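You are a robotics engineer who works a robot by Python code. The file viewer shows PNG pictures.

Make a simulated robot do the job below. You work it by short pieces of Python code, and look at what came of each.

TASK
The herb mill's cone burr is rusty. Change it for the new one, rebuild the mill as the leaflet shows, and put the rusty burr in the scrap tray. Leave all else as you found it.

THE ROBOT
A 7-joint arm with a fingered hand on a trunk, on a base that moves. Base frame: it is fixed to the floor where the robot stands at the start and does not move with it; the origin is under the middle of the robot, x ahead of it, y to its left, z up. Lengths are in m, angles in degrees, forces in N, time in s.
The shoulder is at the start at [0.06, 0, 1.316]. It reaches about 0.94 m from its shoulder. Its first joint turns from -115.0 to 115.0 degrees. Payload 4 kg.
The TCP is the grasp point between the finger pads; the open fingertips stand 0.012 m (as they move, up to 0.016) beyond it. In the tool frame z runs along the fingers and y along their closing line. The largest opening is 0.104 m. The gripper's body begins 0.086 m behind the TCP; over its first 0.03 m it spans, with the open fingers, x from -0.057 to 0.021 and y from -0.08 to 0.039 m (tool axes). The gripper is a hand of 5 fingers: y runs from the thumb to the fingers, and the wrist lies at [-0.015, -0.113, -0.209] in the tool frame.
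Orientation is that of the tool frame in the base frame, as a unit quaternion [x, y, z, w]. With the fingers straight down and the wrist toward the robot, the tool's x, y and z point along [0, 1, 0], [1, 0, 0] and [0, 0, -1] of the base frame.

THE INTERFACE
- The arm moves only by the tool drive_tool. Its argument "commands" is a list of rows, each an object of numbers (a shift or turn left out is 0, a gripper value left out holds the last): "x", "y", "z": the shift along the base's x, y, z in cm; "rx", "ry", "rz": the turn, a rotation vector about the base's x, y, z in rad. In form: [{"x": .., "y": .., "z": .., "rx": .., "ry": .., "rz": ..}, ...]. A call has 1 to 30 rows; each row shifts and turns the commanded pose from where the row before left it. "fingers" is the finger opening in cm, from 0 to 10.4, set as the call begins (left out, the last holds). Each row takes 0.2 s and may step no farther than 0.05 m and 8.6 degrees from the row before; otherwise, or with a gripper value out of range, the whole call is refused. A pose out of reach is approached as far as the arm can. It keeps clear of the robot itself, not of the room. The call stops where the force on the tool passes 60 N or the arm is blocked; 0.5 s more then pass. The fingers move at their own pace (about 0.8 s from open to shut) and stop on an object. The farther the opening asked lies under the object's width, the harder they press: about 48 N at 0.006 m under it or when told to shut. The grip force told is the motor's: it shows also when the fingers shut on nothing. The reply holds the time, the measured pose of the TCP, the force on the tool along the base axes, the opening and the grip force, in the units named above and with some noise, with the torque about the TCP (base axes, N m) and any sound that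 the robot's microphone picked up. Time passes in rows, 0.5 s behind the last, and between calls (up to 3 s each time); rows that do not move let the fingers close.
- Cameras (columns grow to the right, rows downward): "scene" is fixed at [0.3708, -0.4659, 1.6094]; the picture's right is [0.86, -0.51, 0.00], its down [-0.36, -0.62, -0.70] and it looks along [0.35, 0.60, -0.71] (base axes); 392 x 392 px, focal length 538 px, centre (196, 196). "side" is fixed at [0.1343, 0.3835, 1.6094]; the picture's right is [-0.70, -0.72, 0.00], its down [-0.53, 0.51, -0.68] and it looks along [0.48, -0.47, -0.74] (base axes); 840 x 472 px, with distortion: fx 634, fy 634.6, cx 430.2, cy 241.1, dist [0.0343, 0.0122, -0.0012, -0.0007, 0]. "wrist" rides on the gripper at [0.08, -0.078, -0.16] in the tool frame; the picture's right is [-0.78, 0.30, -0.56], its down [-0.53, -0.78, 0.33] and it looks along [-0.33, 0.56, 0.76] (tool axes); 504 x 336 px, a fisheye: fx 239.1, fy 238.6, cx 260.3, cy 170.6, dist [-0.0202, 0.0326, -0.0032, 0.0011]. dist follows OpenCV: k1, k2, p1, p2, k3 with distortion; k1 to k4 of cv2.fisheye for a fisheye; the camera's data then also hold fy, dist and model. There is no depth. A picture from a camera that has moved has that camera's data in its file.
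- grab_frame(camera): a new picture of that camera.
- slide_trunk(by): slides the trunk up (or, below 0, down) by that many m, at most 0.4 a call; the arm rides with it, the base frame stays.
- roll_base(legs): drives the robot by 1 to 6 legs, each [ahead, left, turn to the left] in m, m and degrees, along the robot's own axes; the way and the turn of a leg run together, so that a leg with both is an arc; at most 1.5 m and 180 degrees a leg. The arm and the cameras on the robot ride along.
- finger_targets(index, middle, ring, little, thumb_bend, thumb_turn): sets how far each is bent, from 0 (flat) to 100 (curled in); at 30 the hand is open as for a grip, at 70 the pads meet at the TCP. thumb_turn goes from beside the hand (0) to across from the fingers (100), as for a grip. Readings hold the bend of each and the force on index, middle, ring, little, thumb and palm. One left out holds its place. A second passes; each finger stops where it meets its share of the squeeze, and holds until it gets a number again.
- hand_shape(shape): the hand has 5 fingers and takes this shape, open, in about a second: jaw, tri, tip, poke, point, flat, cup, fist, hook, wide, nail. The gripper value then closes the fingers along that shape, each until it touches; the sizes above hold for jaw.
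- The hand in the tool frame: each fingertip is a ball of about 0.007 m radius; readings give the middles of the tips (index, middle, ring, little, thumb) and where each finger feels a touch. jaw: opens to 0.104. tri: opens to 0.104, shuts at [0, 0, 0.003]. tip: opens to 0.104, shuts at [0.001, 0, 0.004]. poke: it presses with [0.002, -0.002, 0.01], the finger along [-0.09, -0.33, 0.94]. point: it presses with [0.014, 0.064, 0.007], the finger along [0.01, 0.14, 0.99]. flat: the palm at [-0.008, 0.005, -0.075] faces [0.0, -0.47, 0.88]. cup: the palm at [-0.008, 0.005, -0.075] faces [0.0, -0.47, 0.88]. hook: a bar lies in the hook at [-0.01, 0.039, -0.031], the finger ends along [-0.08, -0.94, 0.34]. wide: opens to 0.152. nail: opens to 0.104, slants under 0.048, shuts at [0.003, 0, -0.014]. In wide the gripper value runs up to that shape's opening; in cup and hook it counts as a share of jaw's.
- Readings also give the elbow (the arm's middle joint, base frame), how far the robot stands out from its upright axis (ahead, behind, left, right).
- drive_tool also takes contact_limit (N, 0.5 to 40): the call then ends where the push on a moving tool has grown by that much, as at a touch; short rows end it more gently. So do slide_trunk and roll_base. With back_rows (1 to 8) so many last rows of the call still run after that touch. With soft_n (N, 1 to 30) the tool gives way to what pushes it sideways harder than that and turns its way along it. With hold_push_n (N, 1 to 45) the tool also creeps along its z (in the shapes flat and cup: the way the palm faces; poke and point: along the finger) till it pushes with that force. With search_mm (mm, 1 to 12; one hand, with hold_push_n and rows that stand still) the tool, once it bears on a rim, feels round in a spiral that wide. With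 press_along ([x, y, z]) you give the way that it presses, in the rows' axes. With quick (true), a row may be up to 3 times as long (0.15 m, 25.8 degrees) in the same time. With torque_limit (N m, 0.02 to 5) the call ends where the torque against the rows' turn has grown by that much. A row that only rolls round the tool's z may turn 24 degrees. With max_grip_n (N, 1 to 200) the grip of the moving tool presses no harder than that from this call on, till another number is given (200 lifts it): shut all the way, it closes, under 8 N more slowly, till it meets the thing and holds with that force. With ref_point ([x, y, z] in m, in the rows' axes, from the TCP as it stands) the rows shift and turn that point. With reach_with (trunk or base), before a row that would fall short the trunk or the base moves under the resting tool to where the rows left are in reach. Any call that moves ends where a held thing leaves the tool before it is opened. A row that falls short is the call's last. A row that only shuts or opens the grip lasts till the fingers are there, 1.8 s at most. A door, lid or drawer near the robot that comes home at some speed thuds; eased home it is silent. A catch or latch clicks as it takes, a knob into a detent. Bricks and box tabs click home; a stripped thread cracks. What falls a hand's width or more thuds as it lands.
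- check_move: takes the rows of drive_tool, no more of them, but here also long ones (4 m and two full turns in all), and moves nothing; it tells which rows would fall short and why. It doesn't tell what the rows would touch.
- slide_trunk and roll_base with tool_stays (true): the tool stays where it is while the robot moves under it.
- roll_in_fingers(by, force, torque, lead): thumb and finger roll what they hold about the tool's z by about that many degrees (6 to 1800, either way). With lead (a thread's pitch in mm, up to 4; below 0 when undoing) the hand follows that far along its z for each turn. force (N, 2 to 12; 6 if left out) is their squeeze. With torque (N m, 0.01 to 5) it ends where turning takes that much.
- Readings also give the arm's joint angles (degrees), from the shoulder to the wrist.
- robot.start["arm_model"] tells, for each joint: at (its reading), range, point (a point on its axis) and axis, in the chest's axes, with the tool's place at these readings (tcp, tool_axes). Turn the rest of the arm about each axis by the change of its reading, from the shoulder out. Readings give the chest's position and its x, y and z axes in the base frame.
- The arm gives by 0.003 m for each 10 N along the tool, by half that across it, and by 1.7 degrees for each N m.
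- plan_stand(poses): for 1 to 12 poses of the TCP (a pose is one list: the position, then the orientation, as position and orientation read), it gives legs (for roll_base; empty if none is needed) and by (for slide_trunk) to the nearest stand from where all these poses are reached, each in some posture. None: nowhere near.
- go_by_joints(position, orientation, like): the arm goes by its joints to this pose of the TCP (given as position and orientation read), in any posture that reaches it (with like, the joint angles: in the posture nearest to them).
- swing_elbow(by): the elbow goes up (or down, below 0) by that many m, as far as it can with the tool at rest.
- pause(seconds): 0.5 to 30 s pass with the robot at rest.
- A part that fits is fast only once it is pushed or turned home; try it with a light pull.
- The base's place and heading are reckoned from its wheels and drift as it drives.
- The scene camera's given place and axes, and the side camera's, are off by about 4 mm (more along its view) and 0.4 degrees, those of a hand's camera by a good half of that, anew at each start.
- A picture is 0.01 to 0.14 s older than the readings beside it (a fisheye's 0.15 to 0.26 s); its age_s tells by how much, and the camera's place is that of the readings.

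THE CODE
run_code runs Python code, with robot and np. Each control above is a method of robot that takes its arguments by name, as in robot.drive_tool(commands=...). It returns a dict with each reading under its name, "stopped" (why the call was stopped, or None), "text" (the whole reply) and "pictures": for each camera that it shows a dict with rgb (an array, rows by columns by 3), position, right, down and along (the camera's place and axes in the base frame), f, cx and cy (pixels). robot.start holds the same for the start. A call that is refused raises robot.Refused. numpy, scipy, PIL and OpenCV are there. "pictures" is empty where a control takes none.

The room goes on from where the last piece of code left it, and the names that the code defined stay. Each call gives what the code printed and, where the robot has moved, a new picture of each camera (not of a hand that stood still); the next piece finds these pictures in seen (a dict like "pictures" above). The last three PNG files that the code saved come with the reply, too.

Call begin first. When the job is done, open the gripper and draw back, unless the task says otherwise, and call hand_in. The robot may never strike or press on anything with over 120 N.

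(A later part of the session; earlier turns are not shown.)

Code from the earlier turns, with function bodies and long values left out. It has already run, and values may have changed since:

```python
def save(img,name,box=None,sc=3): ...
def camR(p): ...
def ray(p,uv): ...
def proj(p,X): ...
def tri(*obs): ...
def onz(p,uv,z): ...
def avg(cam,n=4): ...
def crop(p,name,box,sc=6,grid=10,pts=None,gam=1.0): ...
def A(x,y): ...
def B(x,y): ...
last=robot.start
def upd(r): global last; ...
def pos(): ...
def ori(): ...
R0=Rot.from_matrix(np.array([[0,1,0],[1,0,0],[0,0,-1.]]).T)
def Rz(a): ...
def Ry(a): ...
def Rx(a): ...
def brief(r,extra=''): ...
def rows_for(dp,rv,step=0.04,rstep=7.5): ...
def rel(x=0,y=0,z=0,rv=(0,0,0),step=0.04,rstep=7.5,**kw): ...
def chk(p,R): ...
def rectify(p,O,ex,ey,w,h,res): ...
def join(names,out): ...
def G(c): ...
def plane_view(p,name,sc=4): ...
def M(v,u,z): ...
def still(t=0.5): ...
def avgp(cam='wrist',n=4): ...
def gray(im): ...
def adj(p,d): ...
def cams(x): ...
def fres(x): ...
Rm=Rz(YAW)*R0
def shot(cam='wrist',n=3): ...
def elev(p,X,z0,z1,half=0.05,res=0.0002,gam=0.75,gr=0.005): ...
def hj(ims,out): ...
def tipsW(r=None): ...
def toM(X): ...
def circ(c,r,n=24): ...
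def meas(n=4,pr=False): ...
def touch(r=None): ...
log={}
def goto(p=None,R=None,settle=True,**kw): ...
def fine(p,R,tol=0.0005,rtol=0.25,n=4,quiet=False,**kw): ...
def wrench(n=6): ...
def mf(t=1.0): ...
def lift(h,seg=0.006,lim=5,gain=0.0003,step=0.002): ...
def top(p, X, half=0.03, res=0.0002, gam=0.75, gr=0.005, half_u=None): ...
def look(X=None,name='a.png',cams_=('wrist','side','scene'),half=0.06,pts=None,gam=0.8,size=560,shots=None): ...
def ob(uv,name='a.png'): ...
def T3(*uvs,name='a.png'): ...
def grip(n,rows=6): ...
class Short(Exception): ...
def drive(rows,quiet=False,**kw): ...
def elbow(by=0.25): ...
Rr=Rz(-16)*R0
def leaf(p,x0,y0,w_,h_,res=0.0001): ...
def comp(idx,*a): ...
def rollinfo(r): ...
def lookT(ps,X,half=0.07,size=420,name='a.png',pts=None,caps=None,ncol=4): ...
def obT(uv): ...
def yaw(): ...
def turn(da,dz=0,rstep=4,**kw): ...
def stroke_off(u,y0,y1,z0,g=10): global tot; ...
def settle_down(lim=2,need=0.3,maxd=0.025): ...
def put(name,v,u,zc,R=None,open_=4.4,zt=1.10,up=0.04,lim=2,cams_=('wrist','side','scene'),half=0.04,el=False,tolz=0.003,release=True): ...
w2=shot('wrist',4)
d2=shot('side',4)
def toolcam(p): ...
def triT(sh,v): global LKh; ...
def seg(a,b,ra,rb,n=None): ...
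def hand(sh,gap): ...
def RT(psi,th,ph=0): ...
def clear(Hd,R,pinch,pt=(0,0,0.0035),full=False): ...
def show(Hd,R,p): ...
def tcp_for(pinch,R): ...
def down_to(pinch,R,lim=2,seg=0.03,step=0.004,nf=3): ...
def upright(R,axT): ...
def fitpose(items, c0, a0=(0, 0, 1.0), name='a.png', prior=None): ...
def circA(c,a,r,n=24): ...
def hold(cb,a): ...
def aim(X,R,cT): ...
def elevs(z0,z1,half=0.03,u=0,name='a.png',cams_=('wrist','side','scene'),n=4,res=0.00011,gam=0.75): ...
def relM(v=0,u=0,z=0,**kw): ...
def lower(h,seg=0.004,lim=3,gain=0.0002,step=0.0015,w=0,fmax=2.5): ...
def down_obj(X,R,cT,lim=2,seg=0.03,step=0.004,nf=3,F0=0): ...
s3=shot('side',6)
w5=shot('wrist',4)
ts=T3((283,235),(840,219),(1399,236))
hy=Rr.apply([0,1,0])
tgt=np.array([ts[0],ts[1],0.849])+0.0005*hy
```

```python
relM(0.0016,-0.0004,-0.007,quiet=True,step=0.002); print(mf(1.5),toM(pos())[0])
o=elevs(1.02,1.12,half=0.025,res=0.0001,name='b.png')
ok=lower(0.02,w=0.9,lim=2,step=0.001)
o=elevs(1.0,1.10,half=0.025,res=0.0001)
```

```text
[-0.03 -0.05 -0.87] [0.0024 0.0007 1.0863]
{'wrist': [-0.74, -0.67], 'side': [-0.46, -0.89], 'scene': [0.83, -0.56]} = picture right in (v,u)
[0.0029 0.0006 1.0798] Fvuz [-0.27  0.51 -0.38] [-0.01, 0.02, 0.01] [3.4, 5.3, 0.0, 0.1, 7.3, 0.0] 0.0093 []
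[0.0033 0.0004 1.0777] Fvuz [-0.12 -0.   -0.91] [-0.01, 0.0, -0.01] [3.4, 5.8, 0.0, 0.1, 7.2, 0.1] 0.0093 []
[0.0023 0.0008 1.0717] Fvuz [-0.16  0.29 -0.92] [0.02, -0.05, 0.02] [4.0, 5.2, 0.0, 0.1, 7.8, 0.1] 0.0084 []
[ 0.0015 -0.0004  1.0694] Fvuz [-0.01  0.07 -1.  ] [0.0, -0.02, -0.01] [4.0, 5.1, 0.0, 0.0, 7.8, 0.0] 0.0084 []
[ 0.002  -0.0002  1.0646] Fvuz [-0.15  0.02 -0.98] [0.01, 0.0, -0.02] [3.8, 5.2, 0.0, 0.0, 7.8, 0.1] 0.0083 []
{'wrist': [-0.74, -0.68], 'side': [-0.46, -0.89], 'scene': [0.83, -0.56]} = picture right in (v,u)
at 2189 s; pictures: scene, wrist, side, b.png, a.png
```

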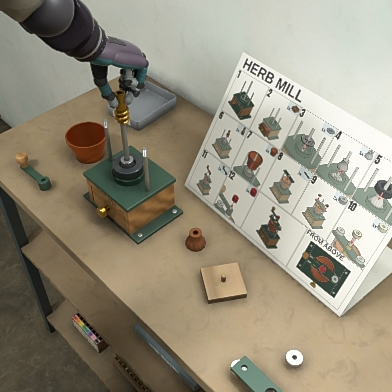

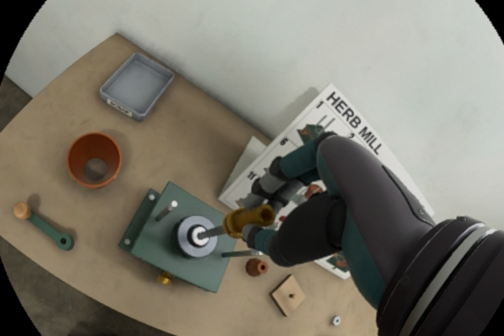

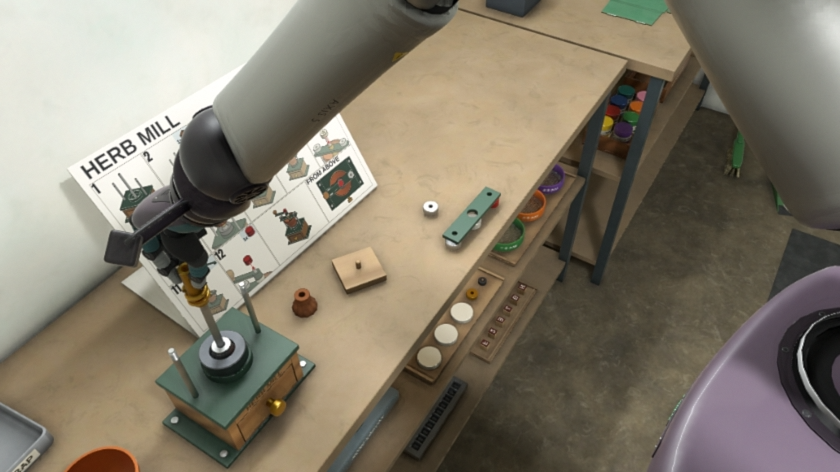

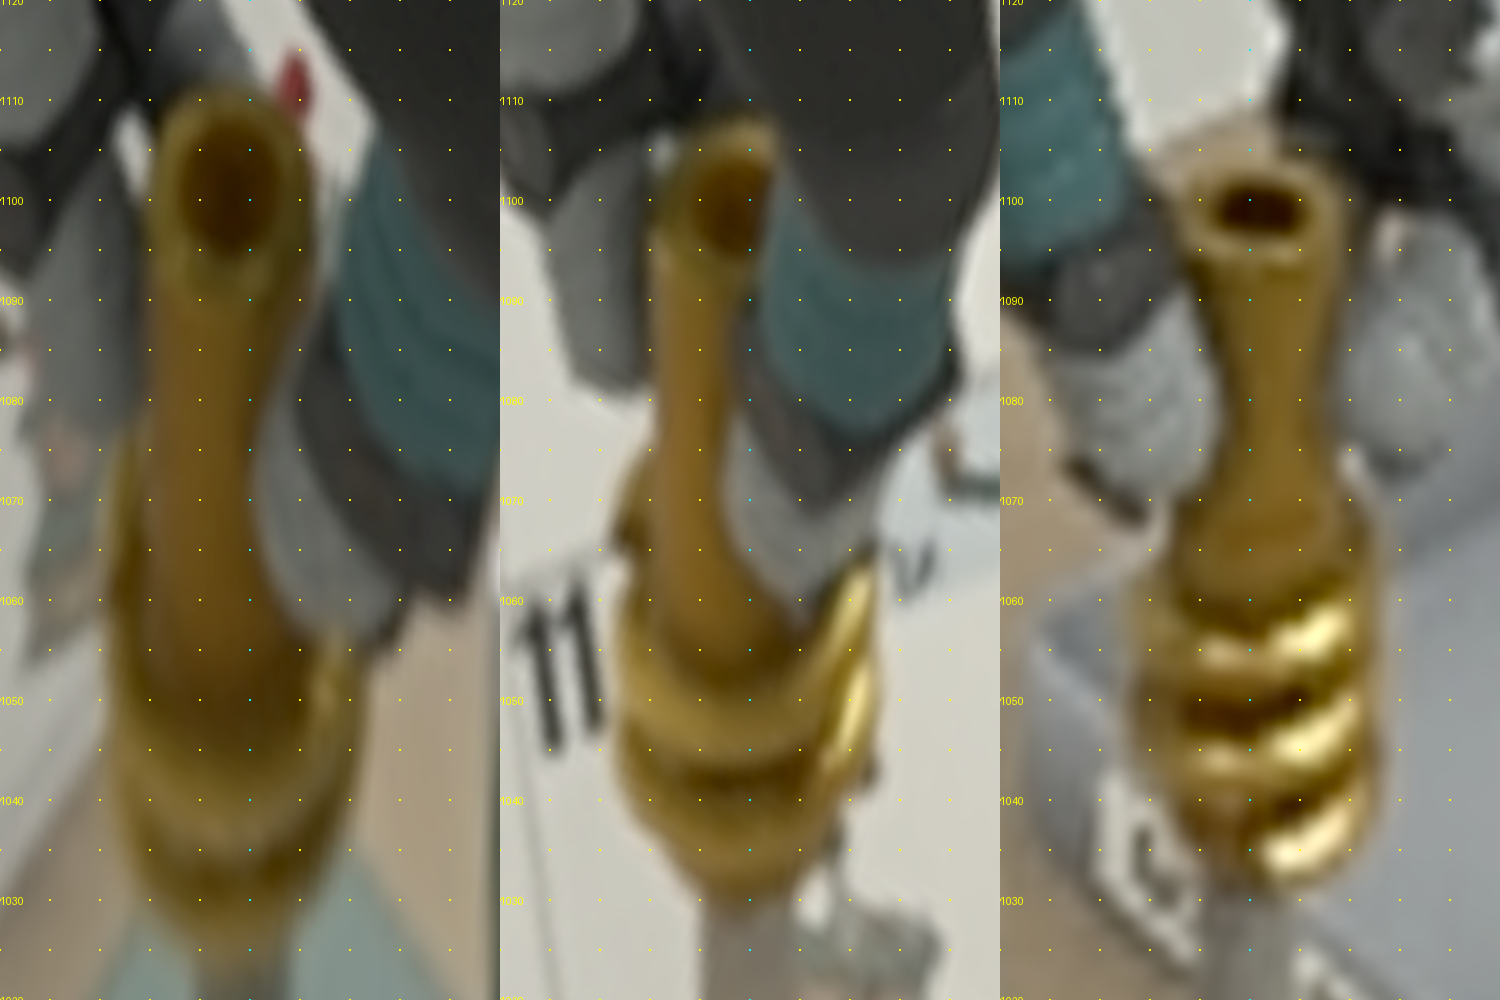

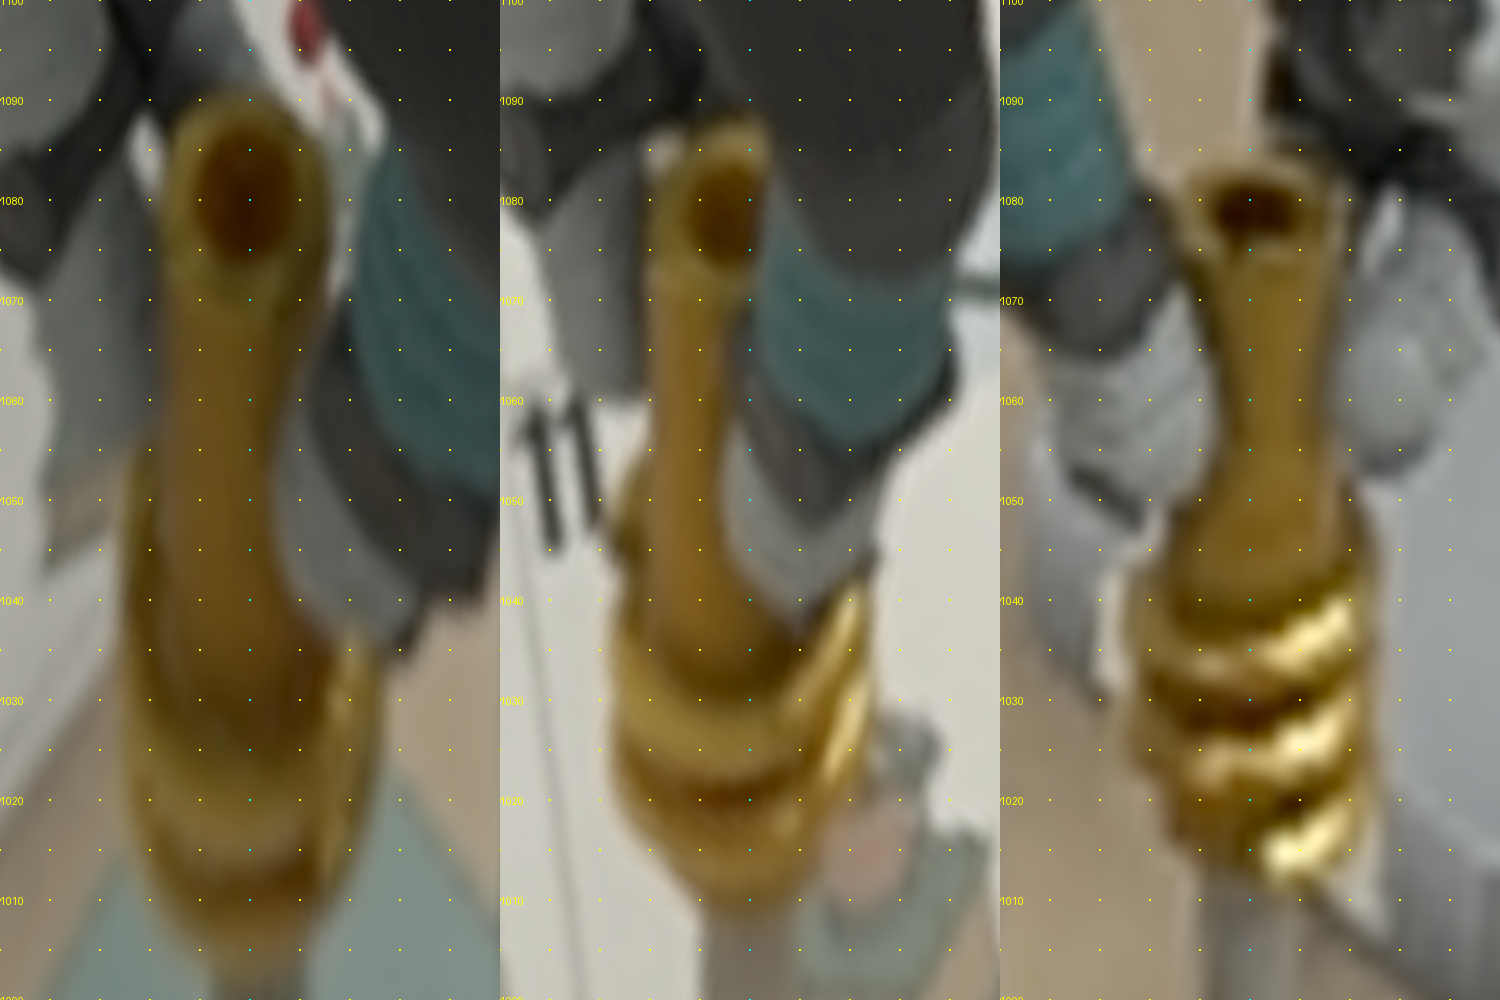

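```python
relM(-0.0008,-0.0003,0,quiet=True)
ok=lower(0.082,seg=0.012,w=0.9,lim=3,step=0.002,fmax=3)
if ok: ok2=settle_down(2,need=1.0,maxd=0.012); print(ok2,touch())
o=elevs(0.89,1.0,half=0.035,res=0.00014)
```

```text
[ 0.0008 -0.0007  1.0543] Fvuz [ 0.37  0.17 -0.83] [-0.02, -0.02, -0.02] [4.4, 4.8, 0.1, 0.1, 7.4, 0.0] 0.0083 []
[ 0.0023 -0.0002  1.0408] Fvuz [ 0.34  0.03 -0.91] [0.0, 0.0, -0.03] [4.3, 4.8, 0.0, 0.0, 7.3, 0.0] 0.0083 []
[ 0.0003 -0.0006  1.027 ] Fvuz [ 0.12 -0.01 -0.77] [-0.01, -0.03, 0.0] [4.2, 4.9, 0.1, 0.0, 7.4, 0.1] 0.0082 []
[0.002  0.     1.0178] Fvuz [-1.87 -0.1  -0.31] [-0.01, 0.02, 0.0] [4.0, 4.5, 0.1, 0.0, 8.2, 0.0] 0.0077 []
[0.0015 0.0001 1.0048] Fvuz [ 0.08 -0.03 -0.7 ] [0.01, 0.03, 0.03] [4.7, 5.1, 0.0, 0.1, 7.3, 0.0] 0.0078 []
[0.0004 0.     0.9935] Fvuz [-0.12  0.16 -1.18] [0.0, -0.06, 0.03] [5.6, 6.3, 0.0, 0.0, 7.6, 0.0] 0.0081 []
[-0.0003 -0.0005  0.9848] Fvuz [ 0.05  0.02 -0.89] [-0.04, -0.03, 0.01] [4.0, 6.4, 0.1, 0.0, 7.8, 0.0] 0.0085 []
t2213.1 p[0.6424, 0.262, 0.9742] ypr[13.9  0.3  0. ] F[0.0, -0.1, 0.1] T[0.0, -0.02, 0.03] gap 0.0106 g9.2 ff[4.3, 6.2, 0.0, 0.0, 7.5, 0.1] STOP:stopped in row 8: the force on the tool changed by as much as was asked; the commanded pose now lies on the row's line, as far along as the tool got 
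meanF [ 0.13 -0.32 -0.3 ] [ 0.0011 -0.0005  0.9743]
  meanF [0.17 0.01 1.61] [-0.0005 -0.0009  0.9749]
True touch: [[0.006, 0.0061, 0.0033], [-0.0052, 0.0052, 0.0048], -, -, [-0.0004, -0.009, 0.0032]]
{'wrist': [-0.74, -0.68], 'side': [-0.46, -0.89], 'scene': [0.83, -0.56]} = picture right in (v,u)
at 2217 s; pictures: scene, wrist, side, a.png
```

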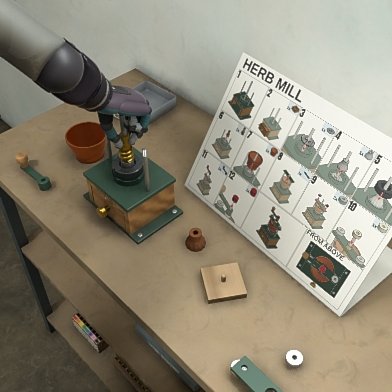

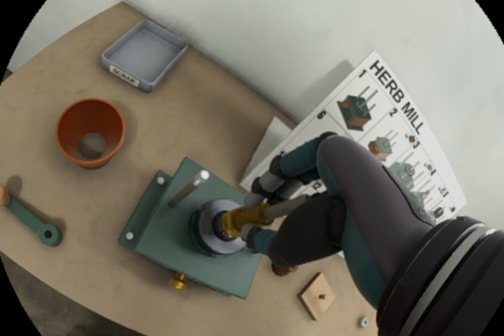

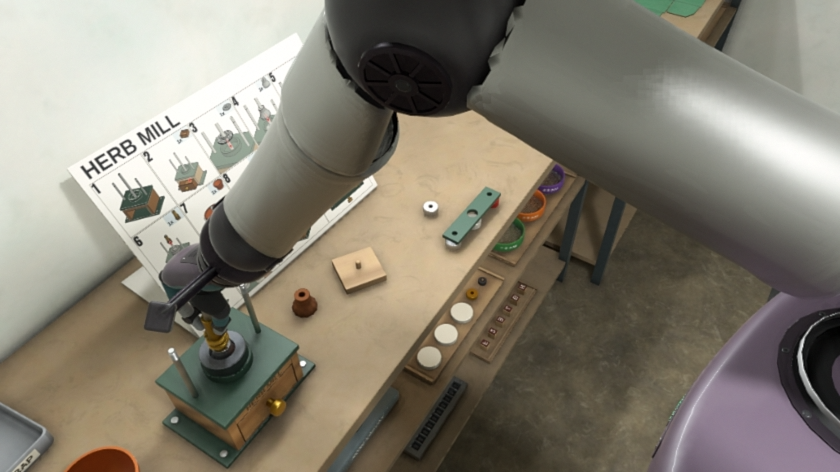

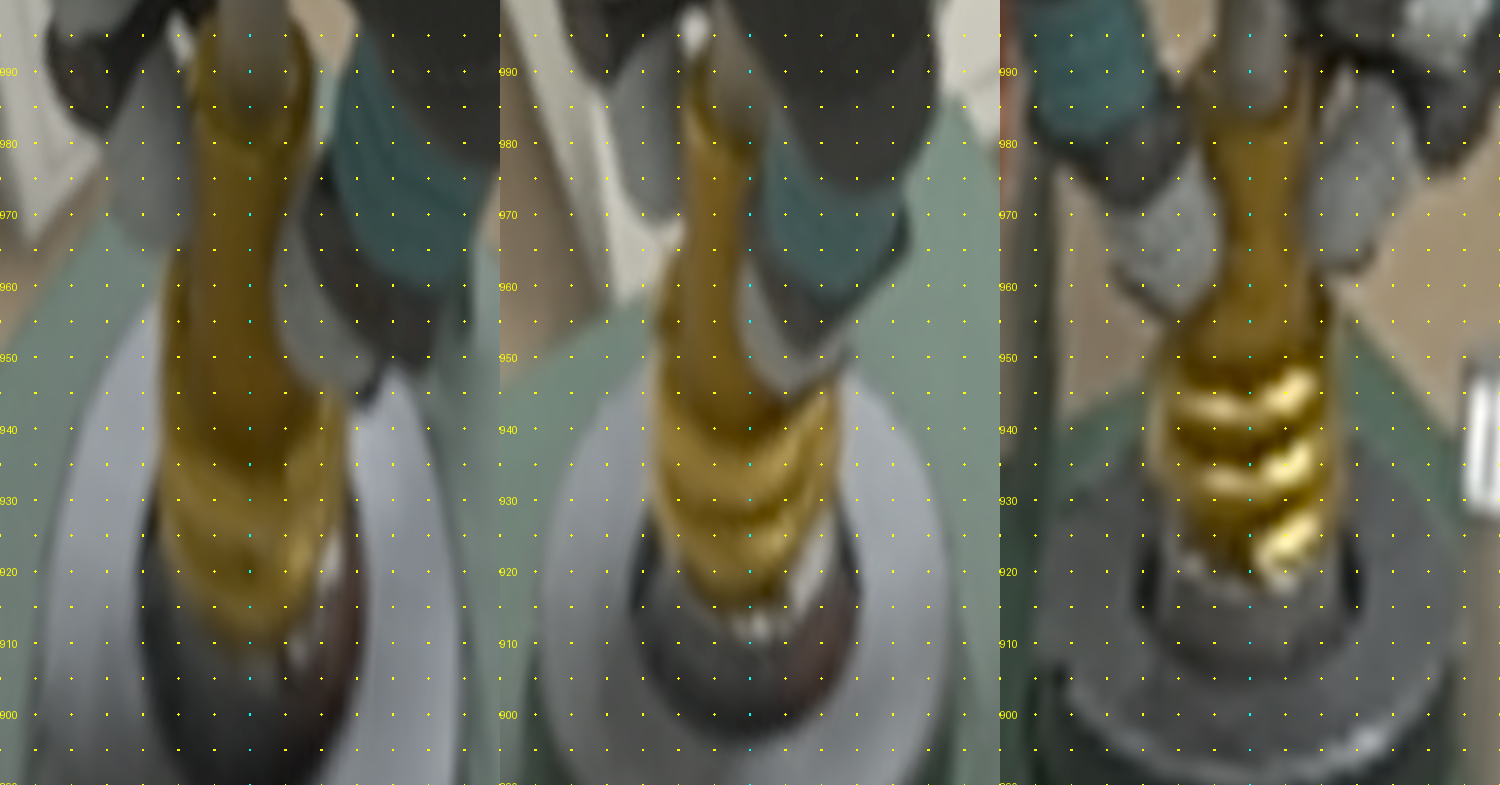

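```python
drive([{}]*5,fingers=3.6)
rel(z=0.10,step=0.008,contact_limit=3,quiet=True)
goto(M(0.033,0.191,1.07),Rm,quiet=True,fingers=10.4)
goto(M(0.033,0.191,0.92),Rm,quiet=True,step=0.02)
fine(M(0.033,0.191,0.895),Rm,n=3); print(last['joint angles'])
o=look(M(0.033,0.191,0.85),half=0.06,cams_=('wrist','scene'),pts=circ(M(0.033,0.191,0.859),0.0465,36),size=700)
```

```text
t2218.6 p[0.6416, 0.2618, 0.9741] ypr[13.9  0.3  0. ] F[-0.4, 0.5, -0.2] T[0.04, 0.02, 0.01] gap 0.038 g0.1 ff[0.0, 0.0, 0.1, 0.1, 0.0, 0.0]  
fine M [0.0331 0.1913 0.8937] err [ 0.   0.3 -1.3] ang 0.12 it2 F[0.2, 0.4, 0.0]
[-38.6, 85.0, 9.2, 47.7, 114.2, -24.9, -101.2]
at 2239 s; pictures: scene, wrist, side, a.png
```

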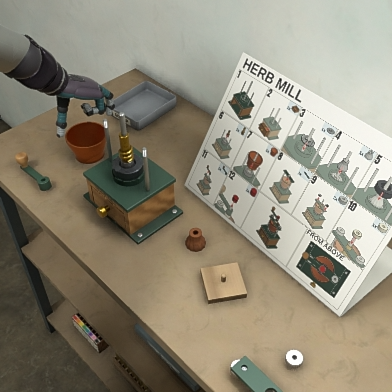

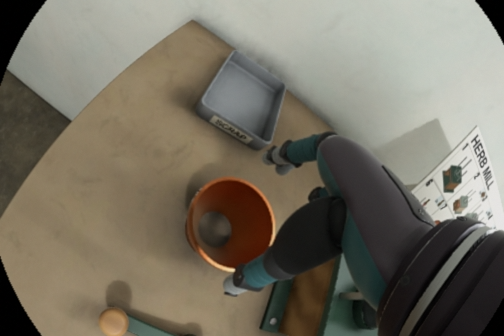

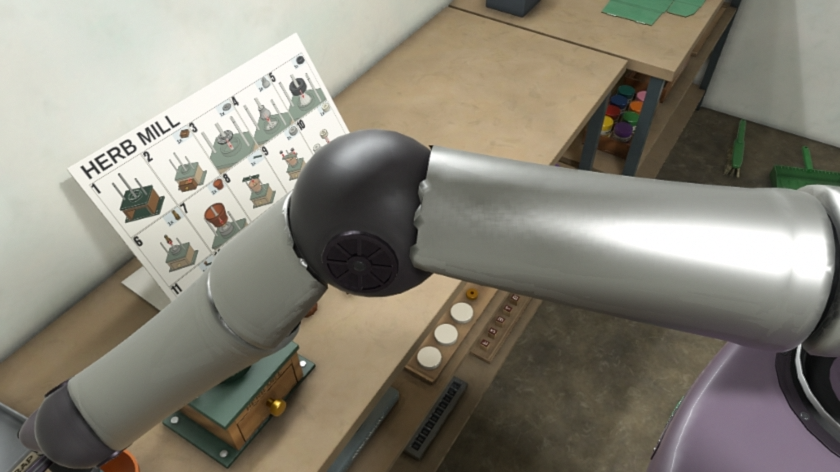

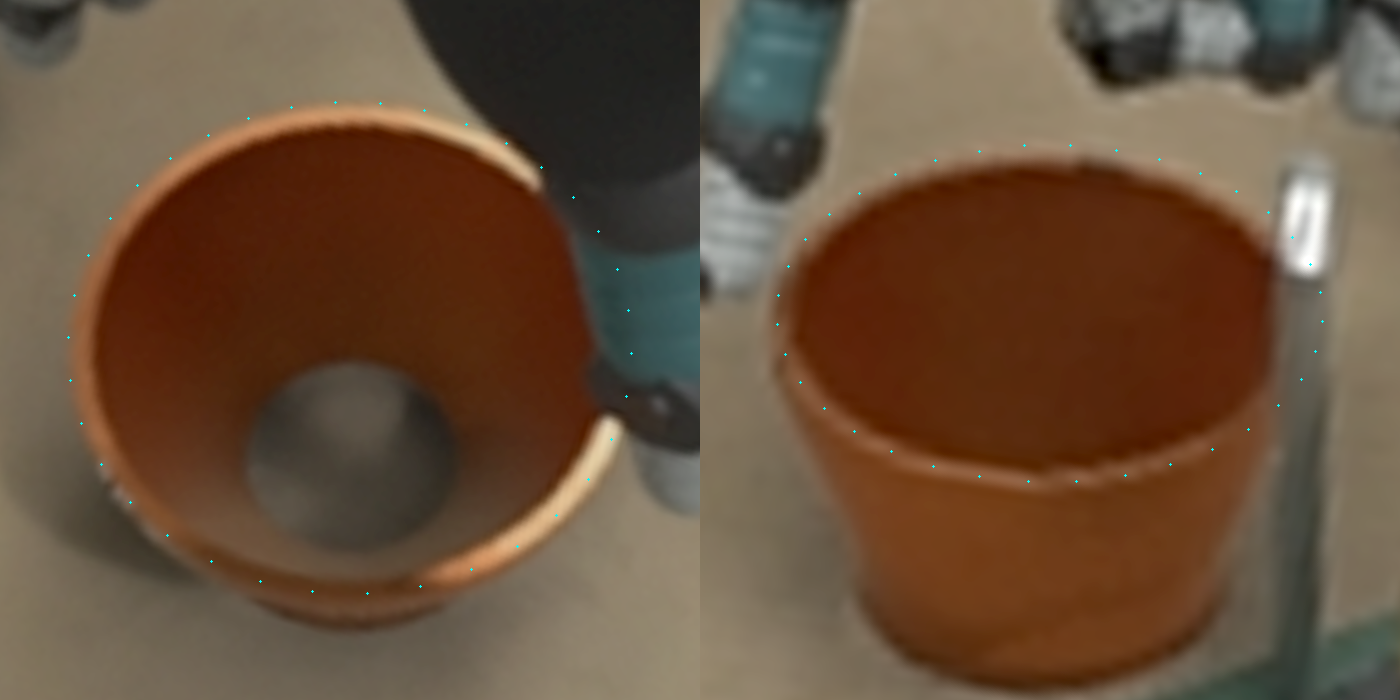

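```python
goto(M(0.0325,0.1915,0.8545),Rm,step=0.004,contact_limit=2,quiet=True)
fine(M(0.0325,0.1915,0.8545),Rm,n=4,contact_limit=2)
grip(10)
rel(z=0.02,step=0.004); print(touch(),mf())
goto(pos()*[1,1,0]+[0,0,1.115],Rm,step=0.02,quiet=True)
goto(M(0,0,1.115),Rm,step=0.02,quiet=True); print(last['joint angles'])
fine(M(0,0,1.11),Rm,n=3); print(touch())
o=look(pos()-[0,0,0.025],half=0.06)
```

```text
fine M [0.0324 0.1916 0.8543] err [-0.2  0.  -0.2] ang 0.22 it3 F[0.3, -0.3, 0.1]
t2256.4 p[0.6277, 0.4546, 0.8544] ypr[13.8 -0.1  0.1] F[0.1, -0.1, 0.3] T[0.01, -0.02, 0.01] gap 0.0843 g9.9 ff[5.3, 4.9, 0.1, 0.0, 9.8, 0.1]  
touch: [[0.0085, 0.0439, 0.003], [-0.0077, 0.0439, 0.0038], -, -, [0.0009, -0.0457, -0.0006]] [[0.0085, 0.0494, 0.0038], [-0.0091, 0.0494, 0.0043], [0.0, -0.0499, 0.0036]] meanF [ 0.06 -0.02 -0.2 ] M [0.0335 0.1904 0.8544]
t2257.8 p[0.6285, 0.455, 0.8749] ypr[13.8 -0.1  0.1] F[-0.2, 0.2, -0.8] T[0.0, 0.0, 0.04] gap 0.0843 g9.9 ff[5.3, 4.9, 0.0, 0.0, 9.8, 0.0]  
touch: [[0.0076, 0.0437, 0.0033], [-0.0082, 0.0448, 0.0044], -, -, [0.0009, -0.046, 0.0005]] [-0.02  0.05 -1.16]
[-13.4, 46.0, 17.2, 87.4, 117.7, -19.1, -117.6]
fine M [-0.0019  0.0009  1.1094] err [-2.   0.4 -0.6] ang 0.41 it2 F[-0.1, 0.4, -1.3]
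touch: [[0.0078, 0.0443, 0.0042], [-0.0071, 0.0435, 0.0033], -, -, [0.002, -0.0463, -0.0004]]
at 2276 s; pictures: scene, wrist, side, a.png
```

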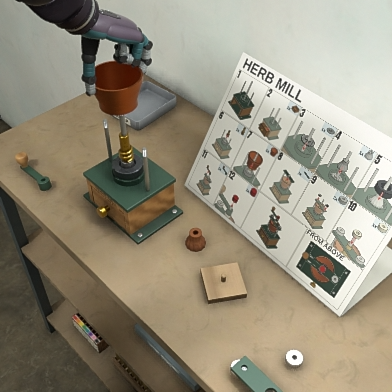

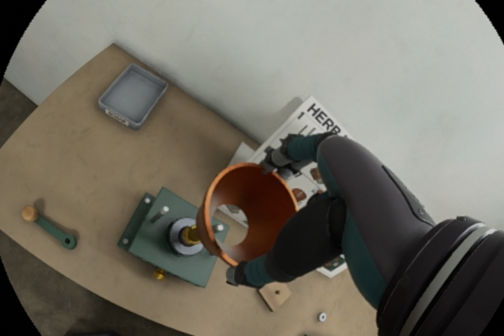

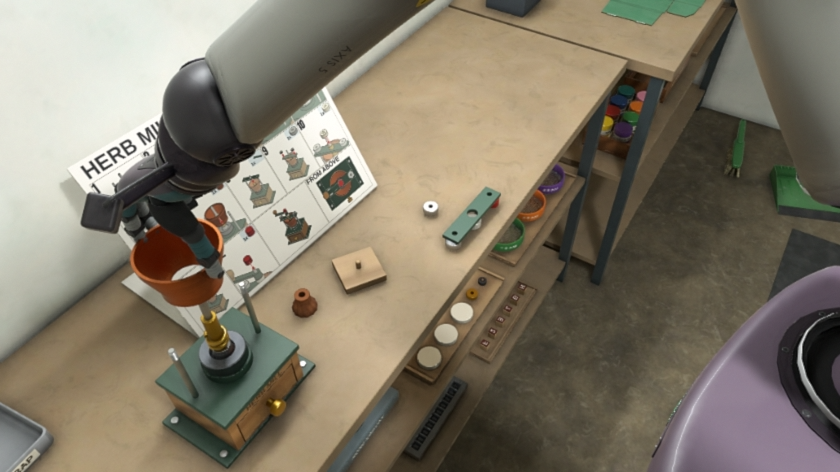

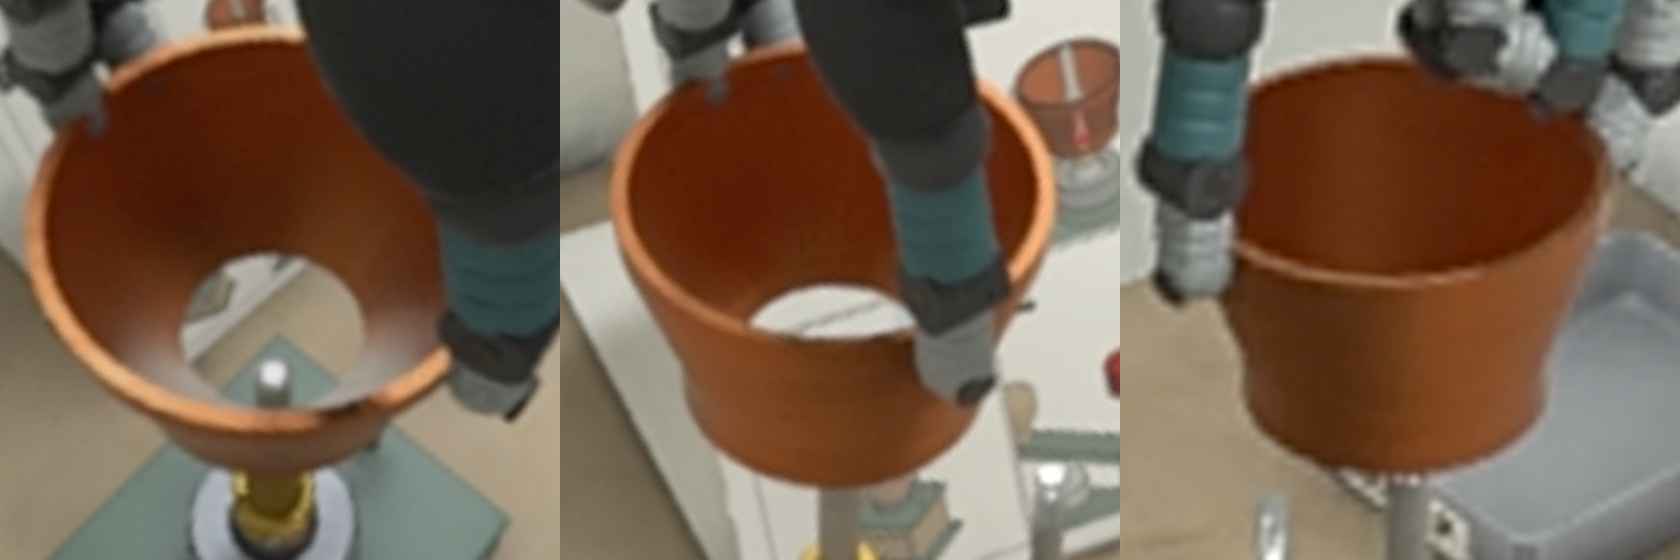

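```python
import inspect
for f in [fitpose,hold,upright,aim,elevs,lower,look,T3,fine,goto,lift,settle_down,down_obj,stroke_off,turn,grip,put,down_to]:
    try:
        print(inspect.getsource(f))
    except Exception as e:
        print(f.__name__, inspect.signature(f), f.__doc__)
print(toM(pos()), yaw())
print(log)
```

```text
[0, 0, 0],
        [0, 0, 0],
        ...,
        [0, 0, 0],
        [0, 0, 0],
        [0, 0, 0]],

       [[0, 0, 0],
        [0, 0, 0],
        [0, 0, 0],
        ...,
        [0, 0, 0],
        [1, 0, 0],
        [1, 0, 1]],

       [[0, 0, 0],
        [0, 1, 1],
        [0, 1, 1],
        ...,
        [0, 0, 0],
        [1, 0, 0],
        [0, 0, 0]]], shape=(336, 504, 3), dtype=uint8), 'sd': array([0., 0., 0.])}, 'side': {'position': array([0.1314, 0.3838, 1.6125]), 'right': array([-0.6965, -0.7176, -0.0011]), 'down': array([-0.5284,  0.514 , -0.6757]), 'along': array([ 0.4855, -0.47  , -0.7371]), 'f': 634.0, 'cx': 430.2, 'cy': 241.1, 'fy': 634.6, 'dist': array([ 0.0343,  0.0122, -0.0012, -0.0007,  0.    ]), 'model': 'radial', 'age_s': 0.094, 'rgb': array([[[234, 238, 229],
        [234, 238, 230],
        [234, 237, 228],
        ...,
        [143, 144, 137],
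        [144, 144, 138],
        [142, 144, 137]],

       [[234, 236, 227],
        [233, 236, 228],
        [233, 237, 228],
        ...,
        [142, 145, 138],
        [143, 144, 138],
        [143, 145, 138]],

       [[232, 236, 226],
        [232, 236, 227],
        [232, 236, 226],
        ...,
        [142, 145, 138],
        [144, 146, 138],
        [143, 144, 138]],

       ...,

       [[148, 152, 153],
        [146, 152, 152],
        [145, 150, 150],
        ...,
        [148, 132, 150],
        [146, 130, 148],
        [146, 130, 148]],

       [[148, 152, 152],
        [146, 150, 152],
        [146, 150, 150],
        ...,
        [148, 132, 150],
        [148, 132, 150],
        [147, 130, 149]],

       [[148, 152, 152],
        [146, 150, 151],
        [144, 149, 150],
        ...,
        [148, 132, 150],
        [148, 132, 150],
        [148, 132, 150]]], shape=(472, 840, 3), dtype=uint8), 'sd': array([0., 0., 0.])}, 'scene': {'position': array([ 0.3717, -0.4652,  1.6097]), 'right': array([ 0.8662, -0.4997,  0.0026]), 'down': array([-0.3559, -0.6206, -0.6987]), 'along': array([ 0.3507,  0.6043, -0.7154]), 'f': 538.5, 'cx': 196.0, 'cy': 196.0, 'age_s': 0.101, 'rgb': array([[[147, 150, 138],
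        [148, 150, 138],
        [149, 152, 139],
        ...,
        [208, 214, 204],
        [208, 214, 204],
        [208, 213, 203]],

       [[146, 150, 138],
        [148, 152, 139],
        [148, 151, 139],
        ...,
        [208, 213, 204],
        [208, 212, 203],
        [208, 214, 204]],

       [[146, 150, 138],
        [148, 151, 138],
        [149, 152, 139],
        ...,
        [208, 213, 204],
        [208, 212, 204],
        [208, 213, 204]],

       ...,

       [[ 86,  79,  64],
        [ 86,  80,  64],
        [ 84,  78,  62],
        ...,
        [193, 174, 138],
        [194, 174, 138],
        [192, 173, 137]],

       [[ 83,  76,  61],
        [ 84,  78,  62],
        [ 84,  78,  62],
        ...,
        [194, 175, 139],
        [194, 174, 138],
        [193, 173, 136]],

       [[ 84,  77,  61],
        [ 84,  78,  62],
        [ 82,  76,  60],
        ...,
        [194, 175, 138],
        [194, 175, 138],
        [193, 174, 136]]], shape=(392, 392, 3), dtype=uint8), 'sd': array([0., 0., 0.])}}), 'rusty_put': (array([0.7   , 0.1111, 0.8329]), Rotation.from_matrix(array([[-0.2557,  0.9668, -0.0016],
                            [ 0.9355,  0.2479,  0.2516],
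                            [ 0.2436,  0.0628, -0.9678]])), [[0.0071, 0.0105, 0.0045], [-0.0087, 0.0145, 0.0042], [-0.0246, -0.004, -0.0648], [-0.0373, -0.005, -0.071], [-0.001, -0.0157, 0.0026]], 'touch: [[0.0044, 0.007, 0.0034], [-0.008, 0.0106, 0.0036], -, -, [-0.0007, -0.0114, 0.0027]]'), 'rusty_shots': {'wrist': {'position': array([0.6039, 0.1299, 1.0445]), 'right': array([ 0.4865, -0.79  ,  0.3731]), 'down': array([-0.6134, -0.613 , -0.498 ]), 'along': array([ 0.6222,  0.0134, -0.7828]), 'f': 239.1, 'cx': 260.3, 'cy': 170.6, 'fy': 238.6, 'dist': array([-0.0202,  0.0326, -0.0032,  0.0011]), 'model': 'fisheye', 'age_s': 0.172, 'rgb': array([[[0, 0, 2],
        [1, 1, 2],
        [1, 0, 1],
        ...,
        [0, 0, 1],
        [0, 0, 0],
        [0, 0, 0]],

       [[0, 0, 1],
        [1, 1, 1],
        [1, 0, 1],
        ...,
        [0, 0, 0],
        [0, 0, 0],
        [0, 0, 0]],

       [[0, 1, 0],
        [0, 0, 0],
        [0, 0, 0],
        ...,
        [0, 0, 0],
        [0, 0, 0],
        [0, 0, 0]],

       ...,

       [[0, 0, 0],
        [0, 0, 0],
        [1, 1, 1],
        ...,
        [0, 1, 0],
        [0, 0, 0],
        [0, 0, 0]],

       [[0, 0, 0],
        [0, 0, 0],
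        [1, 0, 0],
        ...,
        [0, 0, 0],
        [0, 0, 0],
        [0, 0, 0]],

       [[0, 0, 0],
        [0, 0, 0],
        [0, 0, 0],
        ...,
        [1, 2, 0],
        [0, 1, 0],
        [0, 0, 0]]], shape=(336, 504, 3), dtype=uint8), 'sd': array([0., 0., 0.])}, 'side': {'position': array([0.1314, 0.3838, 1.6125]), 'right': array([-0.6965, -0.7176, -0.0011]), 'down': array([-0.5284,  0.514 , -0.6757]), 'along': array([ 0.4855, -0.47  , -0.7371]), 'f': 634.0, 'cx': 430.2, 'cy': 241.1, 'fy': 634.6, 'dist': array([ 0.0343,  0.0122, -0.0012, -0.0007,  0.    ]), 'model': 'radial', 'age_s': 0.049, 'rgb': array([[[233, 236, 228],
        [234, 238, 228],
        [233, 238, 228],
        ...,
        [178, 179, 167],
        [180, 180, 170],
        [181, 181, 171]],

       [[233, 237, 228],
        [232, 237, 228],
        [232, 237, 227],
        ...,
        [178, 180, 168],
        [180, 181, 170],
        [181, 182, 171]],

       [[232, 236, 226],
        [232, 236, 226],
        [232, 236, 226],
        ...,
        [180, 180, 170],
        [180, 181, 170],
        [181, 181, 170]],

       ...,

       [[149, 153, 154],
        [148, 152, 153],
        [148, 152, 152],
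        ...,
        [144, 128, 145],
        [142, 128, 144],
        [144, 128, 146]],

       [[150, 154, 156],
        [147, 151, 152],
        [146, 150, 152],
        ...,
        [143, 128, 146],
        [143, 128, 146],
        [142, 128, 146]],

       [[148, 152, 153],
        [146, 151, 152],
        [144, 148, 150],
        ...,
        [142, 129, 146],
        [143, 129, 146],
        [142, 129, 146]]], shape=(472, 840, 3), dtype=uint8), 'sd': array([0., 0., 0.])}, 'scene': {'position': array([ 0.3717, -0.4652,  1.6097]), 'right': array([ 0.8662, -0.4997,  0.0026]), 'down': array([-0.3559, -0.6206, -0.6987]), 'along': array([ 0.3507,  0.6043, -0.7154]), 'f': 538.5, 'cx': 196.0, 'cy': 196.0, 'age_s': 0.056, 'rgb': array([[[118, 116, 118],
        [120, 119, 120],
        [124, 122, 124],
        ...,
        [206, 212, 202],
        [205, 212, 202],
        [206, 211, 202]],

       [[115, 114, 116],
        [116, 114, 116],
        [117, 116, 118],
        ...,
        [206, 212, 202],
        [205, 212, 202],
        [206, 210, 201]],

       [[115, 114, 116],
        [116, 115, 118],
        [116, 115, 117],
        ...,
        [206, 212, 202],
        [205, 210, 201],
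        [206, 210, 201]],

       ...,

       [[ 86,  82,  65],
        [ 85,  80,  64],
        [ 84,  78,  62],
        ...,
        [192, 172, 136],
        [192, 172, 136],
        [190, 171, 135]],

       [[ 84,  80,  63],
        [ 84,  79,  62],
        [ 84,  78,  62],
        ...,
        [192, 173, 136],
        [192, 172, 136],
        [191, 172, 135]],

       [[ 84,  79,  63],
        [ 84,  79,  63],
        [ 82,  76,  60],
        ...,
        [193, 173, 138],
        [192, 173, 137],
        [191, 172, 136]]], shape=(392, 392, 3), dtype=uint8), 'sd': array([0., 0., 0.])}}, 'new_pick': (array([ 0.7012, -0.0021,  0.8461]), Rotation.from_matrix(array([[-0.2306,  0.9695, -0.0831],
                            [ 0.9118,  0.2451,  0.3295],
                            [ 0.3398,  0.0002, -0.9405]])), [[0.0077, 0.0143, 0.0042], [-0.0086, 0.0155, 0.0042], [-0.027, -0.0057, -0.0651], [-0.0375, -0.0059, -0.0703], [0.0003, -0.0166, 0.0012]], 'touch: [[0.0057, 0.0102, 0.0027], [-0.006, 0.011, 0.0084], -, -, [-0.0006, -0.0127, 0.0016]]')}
at 2276 s; pictures: none, as the robot has not moved
```

```python
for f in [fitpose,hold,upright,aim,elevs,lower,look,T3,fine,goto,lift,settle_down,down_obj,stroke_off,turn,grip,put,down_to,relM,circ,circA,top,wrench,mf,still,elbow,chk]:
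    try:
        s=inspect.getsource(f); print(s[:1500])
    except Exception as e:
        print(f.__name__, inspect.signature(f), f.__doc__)
print(toM(pos()), yaw())
print(list(log.keys()))
```

```text
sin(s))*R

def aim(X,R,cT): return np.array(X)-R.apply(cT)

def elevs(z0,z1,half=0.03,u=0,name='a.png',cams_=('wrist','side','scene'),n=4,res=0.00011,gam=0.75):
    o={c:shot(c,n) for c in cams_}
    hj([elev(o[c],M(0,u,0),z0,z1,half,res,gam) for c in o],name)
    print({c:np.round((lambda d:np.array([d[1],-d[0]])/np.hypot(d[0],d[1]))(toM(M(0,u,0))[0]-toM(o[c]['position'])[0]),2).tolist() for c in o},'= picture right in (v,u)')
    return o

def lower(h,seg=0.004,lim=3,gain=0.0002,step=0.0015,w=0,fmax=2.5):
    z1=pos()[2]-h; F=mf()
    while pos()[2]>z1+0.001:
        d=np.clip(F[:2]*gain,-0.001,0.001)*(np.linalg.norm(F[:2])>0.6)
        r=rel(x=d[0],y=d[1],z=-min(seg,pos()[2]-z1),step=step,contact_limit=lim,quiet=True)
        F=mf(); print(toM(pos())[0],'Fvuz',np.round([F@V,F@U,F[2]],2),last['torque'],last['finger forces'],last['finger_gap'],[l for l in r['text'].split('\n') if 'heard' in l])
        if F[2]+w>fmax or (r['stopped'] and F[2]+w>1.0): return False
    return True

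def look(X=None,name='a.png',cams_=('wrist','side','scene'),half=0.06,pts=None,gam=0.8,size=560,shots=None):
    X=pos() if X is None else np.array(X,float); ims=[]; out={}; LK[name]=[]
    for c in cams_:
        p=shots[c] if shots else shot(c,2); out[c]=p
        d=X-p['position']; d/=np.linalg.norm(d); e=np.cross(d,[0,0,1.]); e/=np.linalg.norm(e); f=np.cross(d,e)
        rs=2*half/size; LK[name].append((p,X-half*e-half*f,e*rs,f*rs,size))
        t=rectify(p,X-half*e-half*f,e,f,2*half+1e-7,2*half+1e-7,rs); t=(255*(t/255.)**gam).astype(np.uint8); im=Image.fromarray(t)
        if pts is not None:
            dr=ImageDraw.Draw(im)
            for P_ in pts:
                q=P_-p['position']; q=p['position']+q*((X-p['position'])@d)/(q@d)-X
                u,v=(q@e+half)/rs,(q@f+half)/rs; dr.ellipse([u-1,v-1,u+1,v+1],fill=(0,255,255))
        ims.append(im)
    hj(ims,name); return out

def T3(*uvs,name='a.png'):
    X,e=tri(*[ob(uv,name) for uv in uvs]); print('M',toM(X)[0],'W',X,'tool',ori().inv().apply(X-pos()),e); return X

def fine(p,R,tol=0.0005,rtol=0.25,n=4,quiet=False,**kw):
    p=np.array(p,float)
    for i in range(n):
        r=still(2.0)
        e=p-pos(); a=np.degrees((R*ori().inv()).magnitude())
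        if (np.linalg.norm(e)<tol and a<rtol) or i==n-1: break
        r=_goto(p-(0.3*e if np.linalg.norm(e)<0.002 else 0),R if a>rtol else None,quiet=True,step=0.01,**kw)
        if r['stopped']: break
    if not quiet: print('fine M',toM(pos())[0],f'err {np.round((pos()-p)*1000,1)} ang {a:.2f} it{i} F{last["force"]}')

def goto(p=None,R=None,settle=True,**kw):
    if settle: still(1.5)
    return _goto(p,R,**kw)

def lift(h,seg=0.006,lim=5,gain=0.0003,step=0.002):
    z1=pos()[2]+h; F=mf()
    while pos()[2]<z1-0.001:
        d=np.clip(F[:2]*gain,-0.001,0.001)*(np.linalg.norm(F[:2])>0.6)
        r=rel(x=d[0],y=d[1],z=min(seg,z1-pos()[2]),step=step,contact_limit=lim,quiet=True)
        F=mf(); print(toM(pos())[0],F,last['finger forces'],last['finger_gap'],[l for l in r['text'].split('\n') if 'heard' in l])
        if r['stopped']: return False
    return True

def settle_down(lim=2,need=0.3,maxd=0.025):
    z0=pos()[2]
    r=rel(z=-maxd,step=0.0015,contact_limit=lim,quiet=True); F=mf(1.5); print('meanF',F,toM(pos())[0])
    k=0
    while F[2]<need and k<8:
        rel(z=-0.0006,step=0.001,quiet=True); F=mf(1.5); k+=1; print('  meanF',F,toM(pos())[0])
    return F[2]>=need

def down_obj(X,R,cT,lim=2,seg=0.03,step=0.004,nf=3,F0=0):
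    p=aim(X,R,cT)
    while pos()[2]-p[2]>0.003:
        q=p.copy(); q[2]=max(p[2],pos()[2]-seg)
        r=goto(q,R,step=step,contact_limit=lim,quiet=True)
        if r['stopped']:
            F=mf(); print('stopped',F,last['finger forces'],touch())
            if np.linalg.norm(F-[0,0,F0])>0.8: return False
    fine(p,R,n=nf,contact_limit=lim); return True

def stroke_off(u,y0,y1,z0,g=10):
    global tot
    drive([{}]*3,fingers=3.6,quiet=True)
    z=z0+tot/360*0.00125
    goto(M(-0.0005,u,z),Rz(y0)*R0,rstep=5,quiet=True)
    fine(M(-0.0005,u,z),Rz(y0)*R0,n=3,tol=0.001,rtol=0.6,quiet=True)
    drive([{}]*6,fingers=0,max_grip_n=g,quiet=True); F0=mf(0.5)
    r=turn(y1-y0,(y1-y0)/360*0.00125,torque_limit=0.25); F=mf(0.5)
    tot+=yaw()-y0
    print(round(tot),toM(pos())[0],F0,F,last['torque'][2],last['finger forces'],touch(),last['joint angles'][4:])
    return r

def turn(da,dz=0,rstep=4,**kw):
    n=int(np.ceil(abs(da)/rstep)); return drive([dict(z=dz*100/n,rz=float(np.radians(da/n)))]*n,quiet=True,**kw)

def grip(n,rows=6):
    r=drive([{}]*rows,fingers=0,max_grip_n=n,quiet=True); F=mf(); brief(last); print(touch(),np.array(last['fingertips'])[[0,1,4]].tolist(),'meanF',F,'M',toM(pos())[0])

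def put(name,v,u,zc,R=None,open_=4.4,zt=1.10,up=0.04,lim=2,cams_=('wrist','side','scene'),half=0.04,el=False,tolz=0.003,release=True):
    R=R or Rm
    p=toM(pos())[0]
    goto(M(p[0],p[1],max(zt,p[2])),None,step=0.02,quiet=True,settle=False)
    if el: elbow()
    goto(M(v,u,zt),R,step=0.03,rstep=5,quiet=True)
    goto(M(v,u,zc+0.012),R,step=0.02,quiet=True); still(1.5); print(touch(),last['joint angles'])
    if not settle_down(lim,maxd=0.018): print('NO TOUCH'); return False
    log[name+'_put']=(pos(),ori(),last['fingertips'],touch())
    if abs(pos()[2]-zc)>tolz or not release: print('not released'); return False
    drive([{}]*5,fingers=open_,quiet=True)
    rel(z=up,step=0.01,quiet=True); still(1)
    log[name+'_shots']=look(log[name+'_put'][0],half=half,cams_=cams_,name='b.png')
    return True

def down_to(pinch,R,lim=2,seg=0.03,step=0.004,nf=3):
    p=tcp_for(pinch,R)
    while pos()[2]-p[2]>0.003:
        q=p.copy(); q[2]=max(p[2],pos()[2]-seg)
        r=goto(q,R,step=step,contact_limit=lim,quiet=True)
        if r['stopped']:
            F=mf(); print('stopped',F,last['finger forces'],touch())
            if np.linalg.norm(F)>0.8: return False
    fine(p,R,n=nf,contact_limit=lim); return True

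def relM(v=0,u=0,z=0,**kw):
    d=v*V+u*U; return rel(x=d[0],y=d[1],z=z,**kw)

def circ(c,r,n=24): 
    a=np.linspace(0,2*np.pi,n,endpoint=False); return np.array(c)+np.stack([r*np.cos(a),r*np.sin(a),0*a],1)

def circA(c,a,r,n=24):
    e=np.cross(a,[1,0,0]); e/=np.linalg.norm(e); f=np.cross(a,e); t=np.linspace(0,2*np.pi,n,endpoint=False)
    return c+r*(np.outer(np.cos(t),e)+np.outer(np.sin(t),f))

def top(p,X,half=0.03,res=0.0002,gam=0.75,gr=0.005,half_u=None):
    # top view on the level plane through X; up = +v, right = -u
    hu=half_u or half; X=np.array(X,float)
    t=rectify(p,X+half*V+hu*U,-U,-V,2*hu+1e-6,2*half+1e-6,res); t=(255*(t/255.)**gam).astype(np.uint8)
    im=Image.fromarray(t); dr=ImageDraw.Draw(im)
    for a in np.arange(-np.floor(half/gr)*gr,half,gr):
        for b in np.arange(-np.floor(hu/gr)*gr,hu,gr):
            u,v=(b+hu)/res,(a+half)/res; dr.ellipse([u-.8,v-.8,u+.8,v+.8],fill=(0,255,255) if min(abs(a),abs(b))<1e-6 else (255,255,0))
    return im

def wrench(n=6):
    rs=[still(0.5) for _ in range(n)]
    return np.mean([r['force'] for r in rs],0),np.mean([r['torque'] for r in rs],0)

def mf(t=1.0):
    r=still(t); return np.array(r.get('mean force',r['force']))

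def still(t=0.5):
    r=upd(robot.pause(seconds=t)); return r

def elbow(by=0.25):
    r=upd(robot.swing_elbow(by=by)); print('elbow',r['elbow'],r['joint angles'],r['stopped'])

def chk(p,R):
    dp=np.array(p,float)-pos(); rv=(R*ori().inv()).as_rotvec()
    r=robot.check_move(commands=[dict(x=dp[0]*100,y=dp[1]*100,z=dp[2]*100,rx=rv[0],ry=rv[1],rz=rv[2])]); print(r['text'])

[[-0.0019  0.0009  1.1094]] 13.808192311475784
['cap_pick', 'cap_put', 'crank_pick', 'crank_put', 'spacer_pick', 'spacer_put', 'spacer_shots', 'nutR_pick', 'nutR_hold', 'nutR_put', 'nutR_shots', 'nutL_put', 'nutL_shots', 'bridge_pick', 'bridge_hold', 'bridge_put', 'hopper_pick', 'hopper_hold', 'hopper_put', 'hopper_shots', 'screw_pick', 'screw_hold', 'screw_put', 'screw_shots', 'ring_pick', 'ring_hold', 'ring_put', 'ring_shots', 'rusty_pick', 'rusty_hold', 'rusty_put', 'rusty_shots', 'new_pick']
at 2276 s; pictures: none, as the robot has not moved
```

```python
o=look(M(0,0,1.07),half=0.07,name='b.png')
o2=elevs(0.98,1.13,half=0.055,res=0.00022)
print(log['hopper_pick'][0], toM(log['hopper_pick'][0]), log['hopper_pick'][2:], touch(), last['fingertips'])
```

```text
{'wrist': [-0.74, -0.67], 'side': [-0.46, -0.89], 'scene': [0.83, -0.56]} = picture right in (v,u)
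[0.6406 0.2626 0.9654] [[-0.0004  0.001   0.9654]] ([[0.0086, 0.0499, 0.005], [-0.0091, 0.049, 0.0038], [-0.0257, -0.0051, -0.0652], [-0.0372, -0.0046, -0.0703], [-0.0002, -0.051, 0.0045]], 'touch: [[0.0081, 0.045, 0.0025], [-0.0069, 0.0438, 0.0042], -, -, [0.0007, -0.0452, -0.0035]]') touch: [[0.0078, 0.0443, 0.0042], [-0.0071, 0.0435, 0.0033], -, -, [0.002, -0.0463, -0.0004]] [[0.0087, 0.048, 0.004], [-0.0089, 0.0478, 0.0043], [-0.0246, -0.0038, -0.0659], [-0.0371, -0.0062, -0.0703], [-0.0005, -0.0509, 0.0029]]
at 2276 s; pictures: b.png, a.png
```

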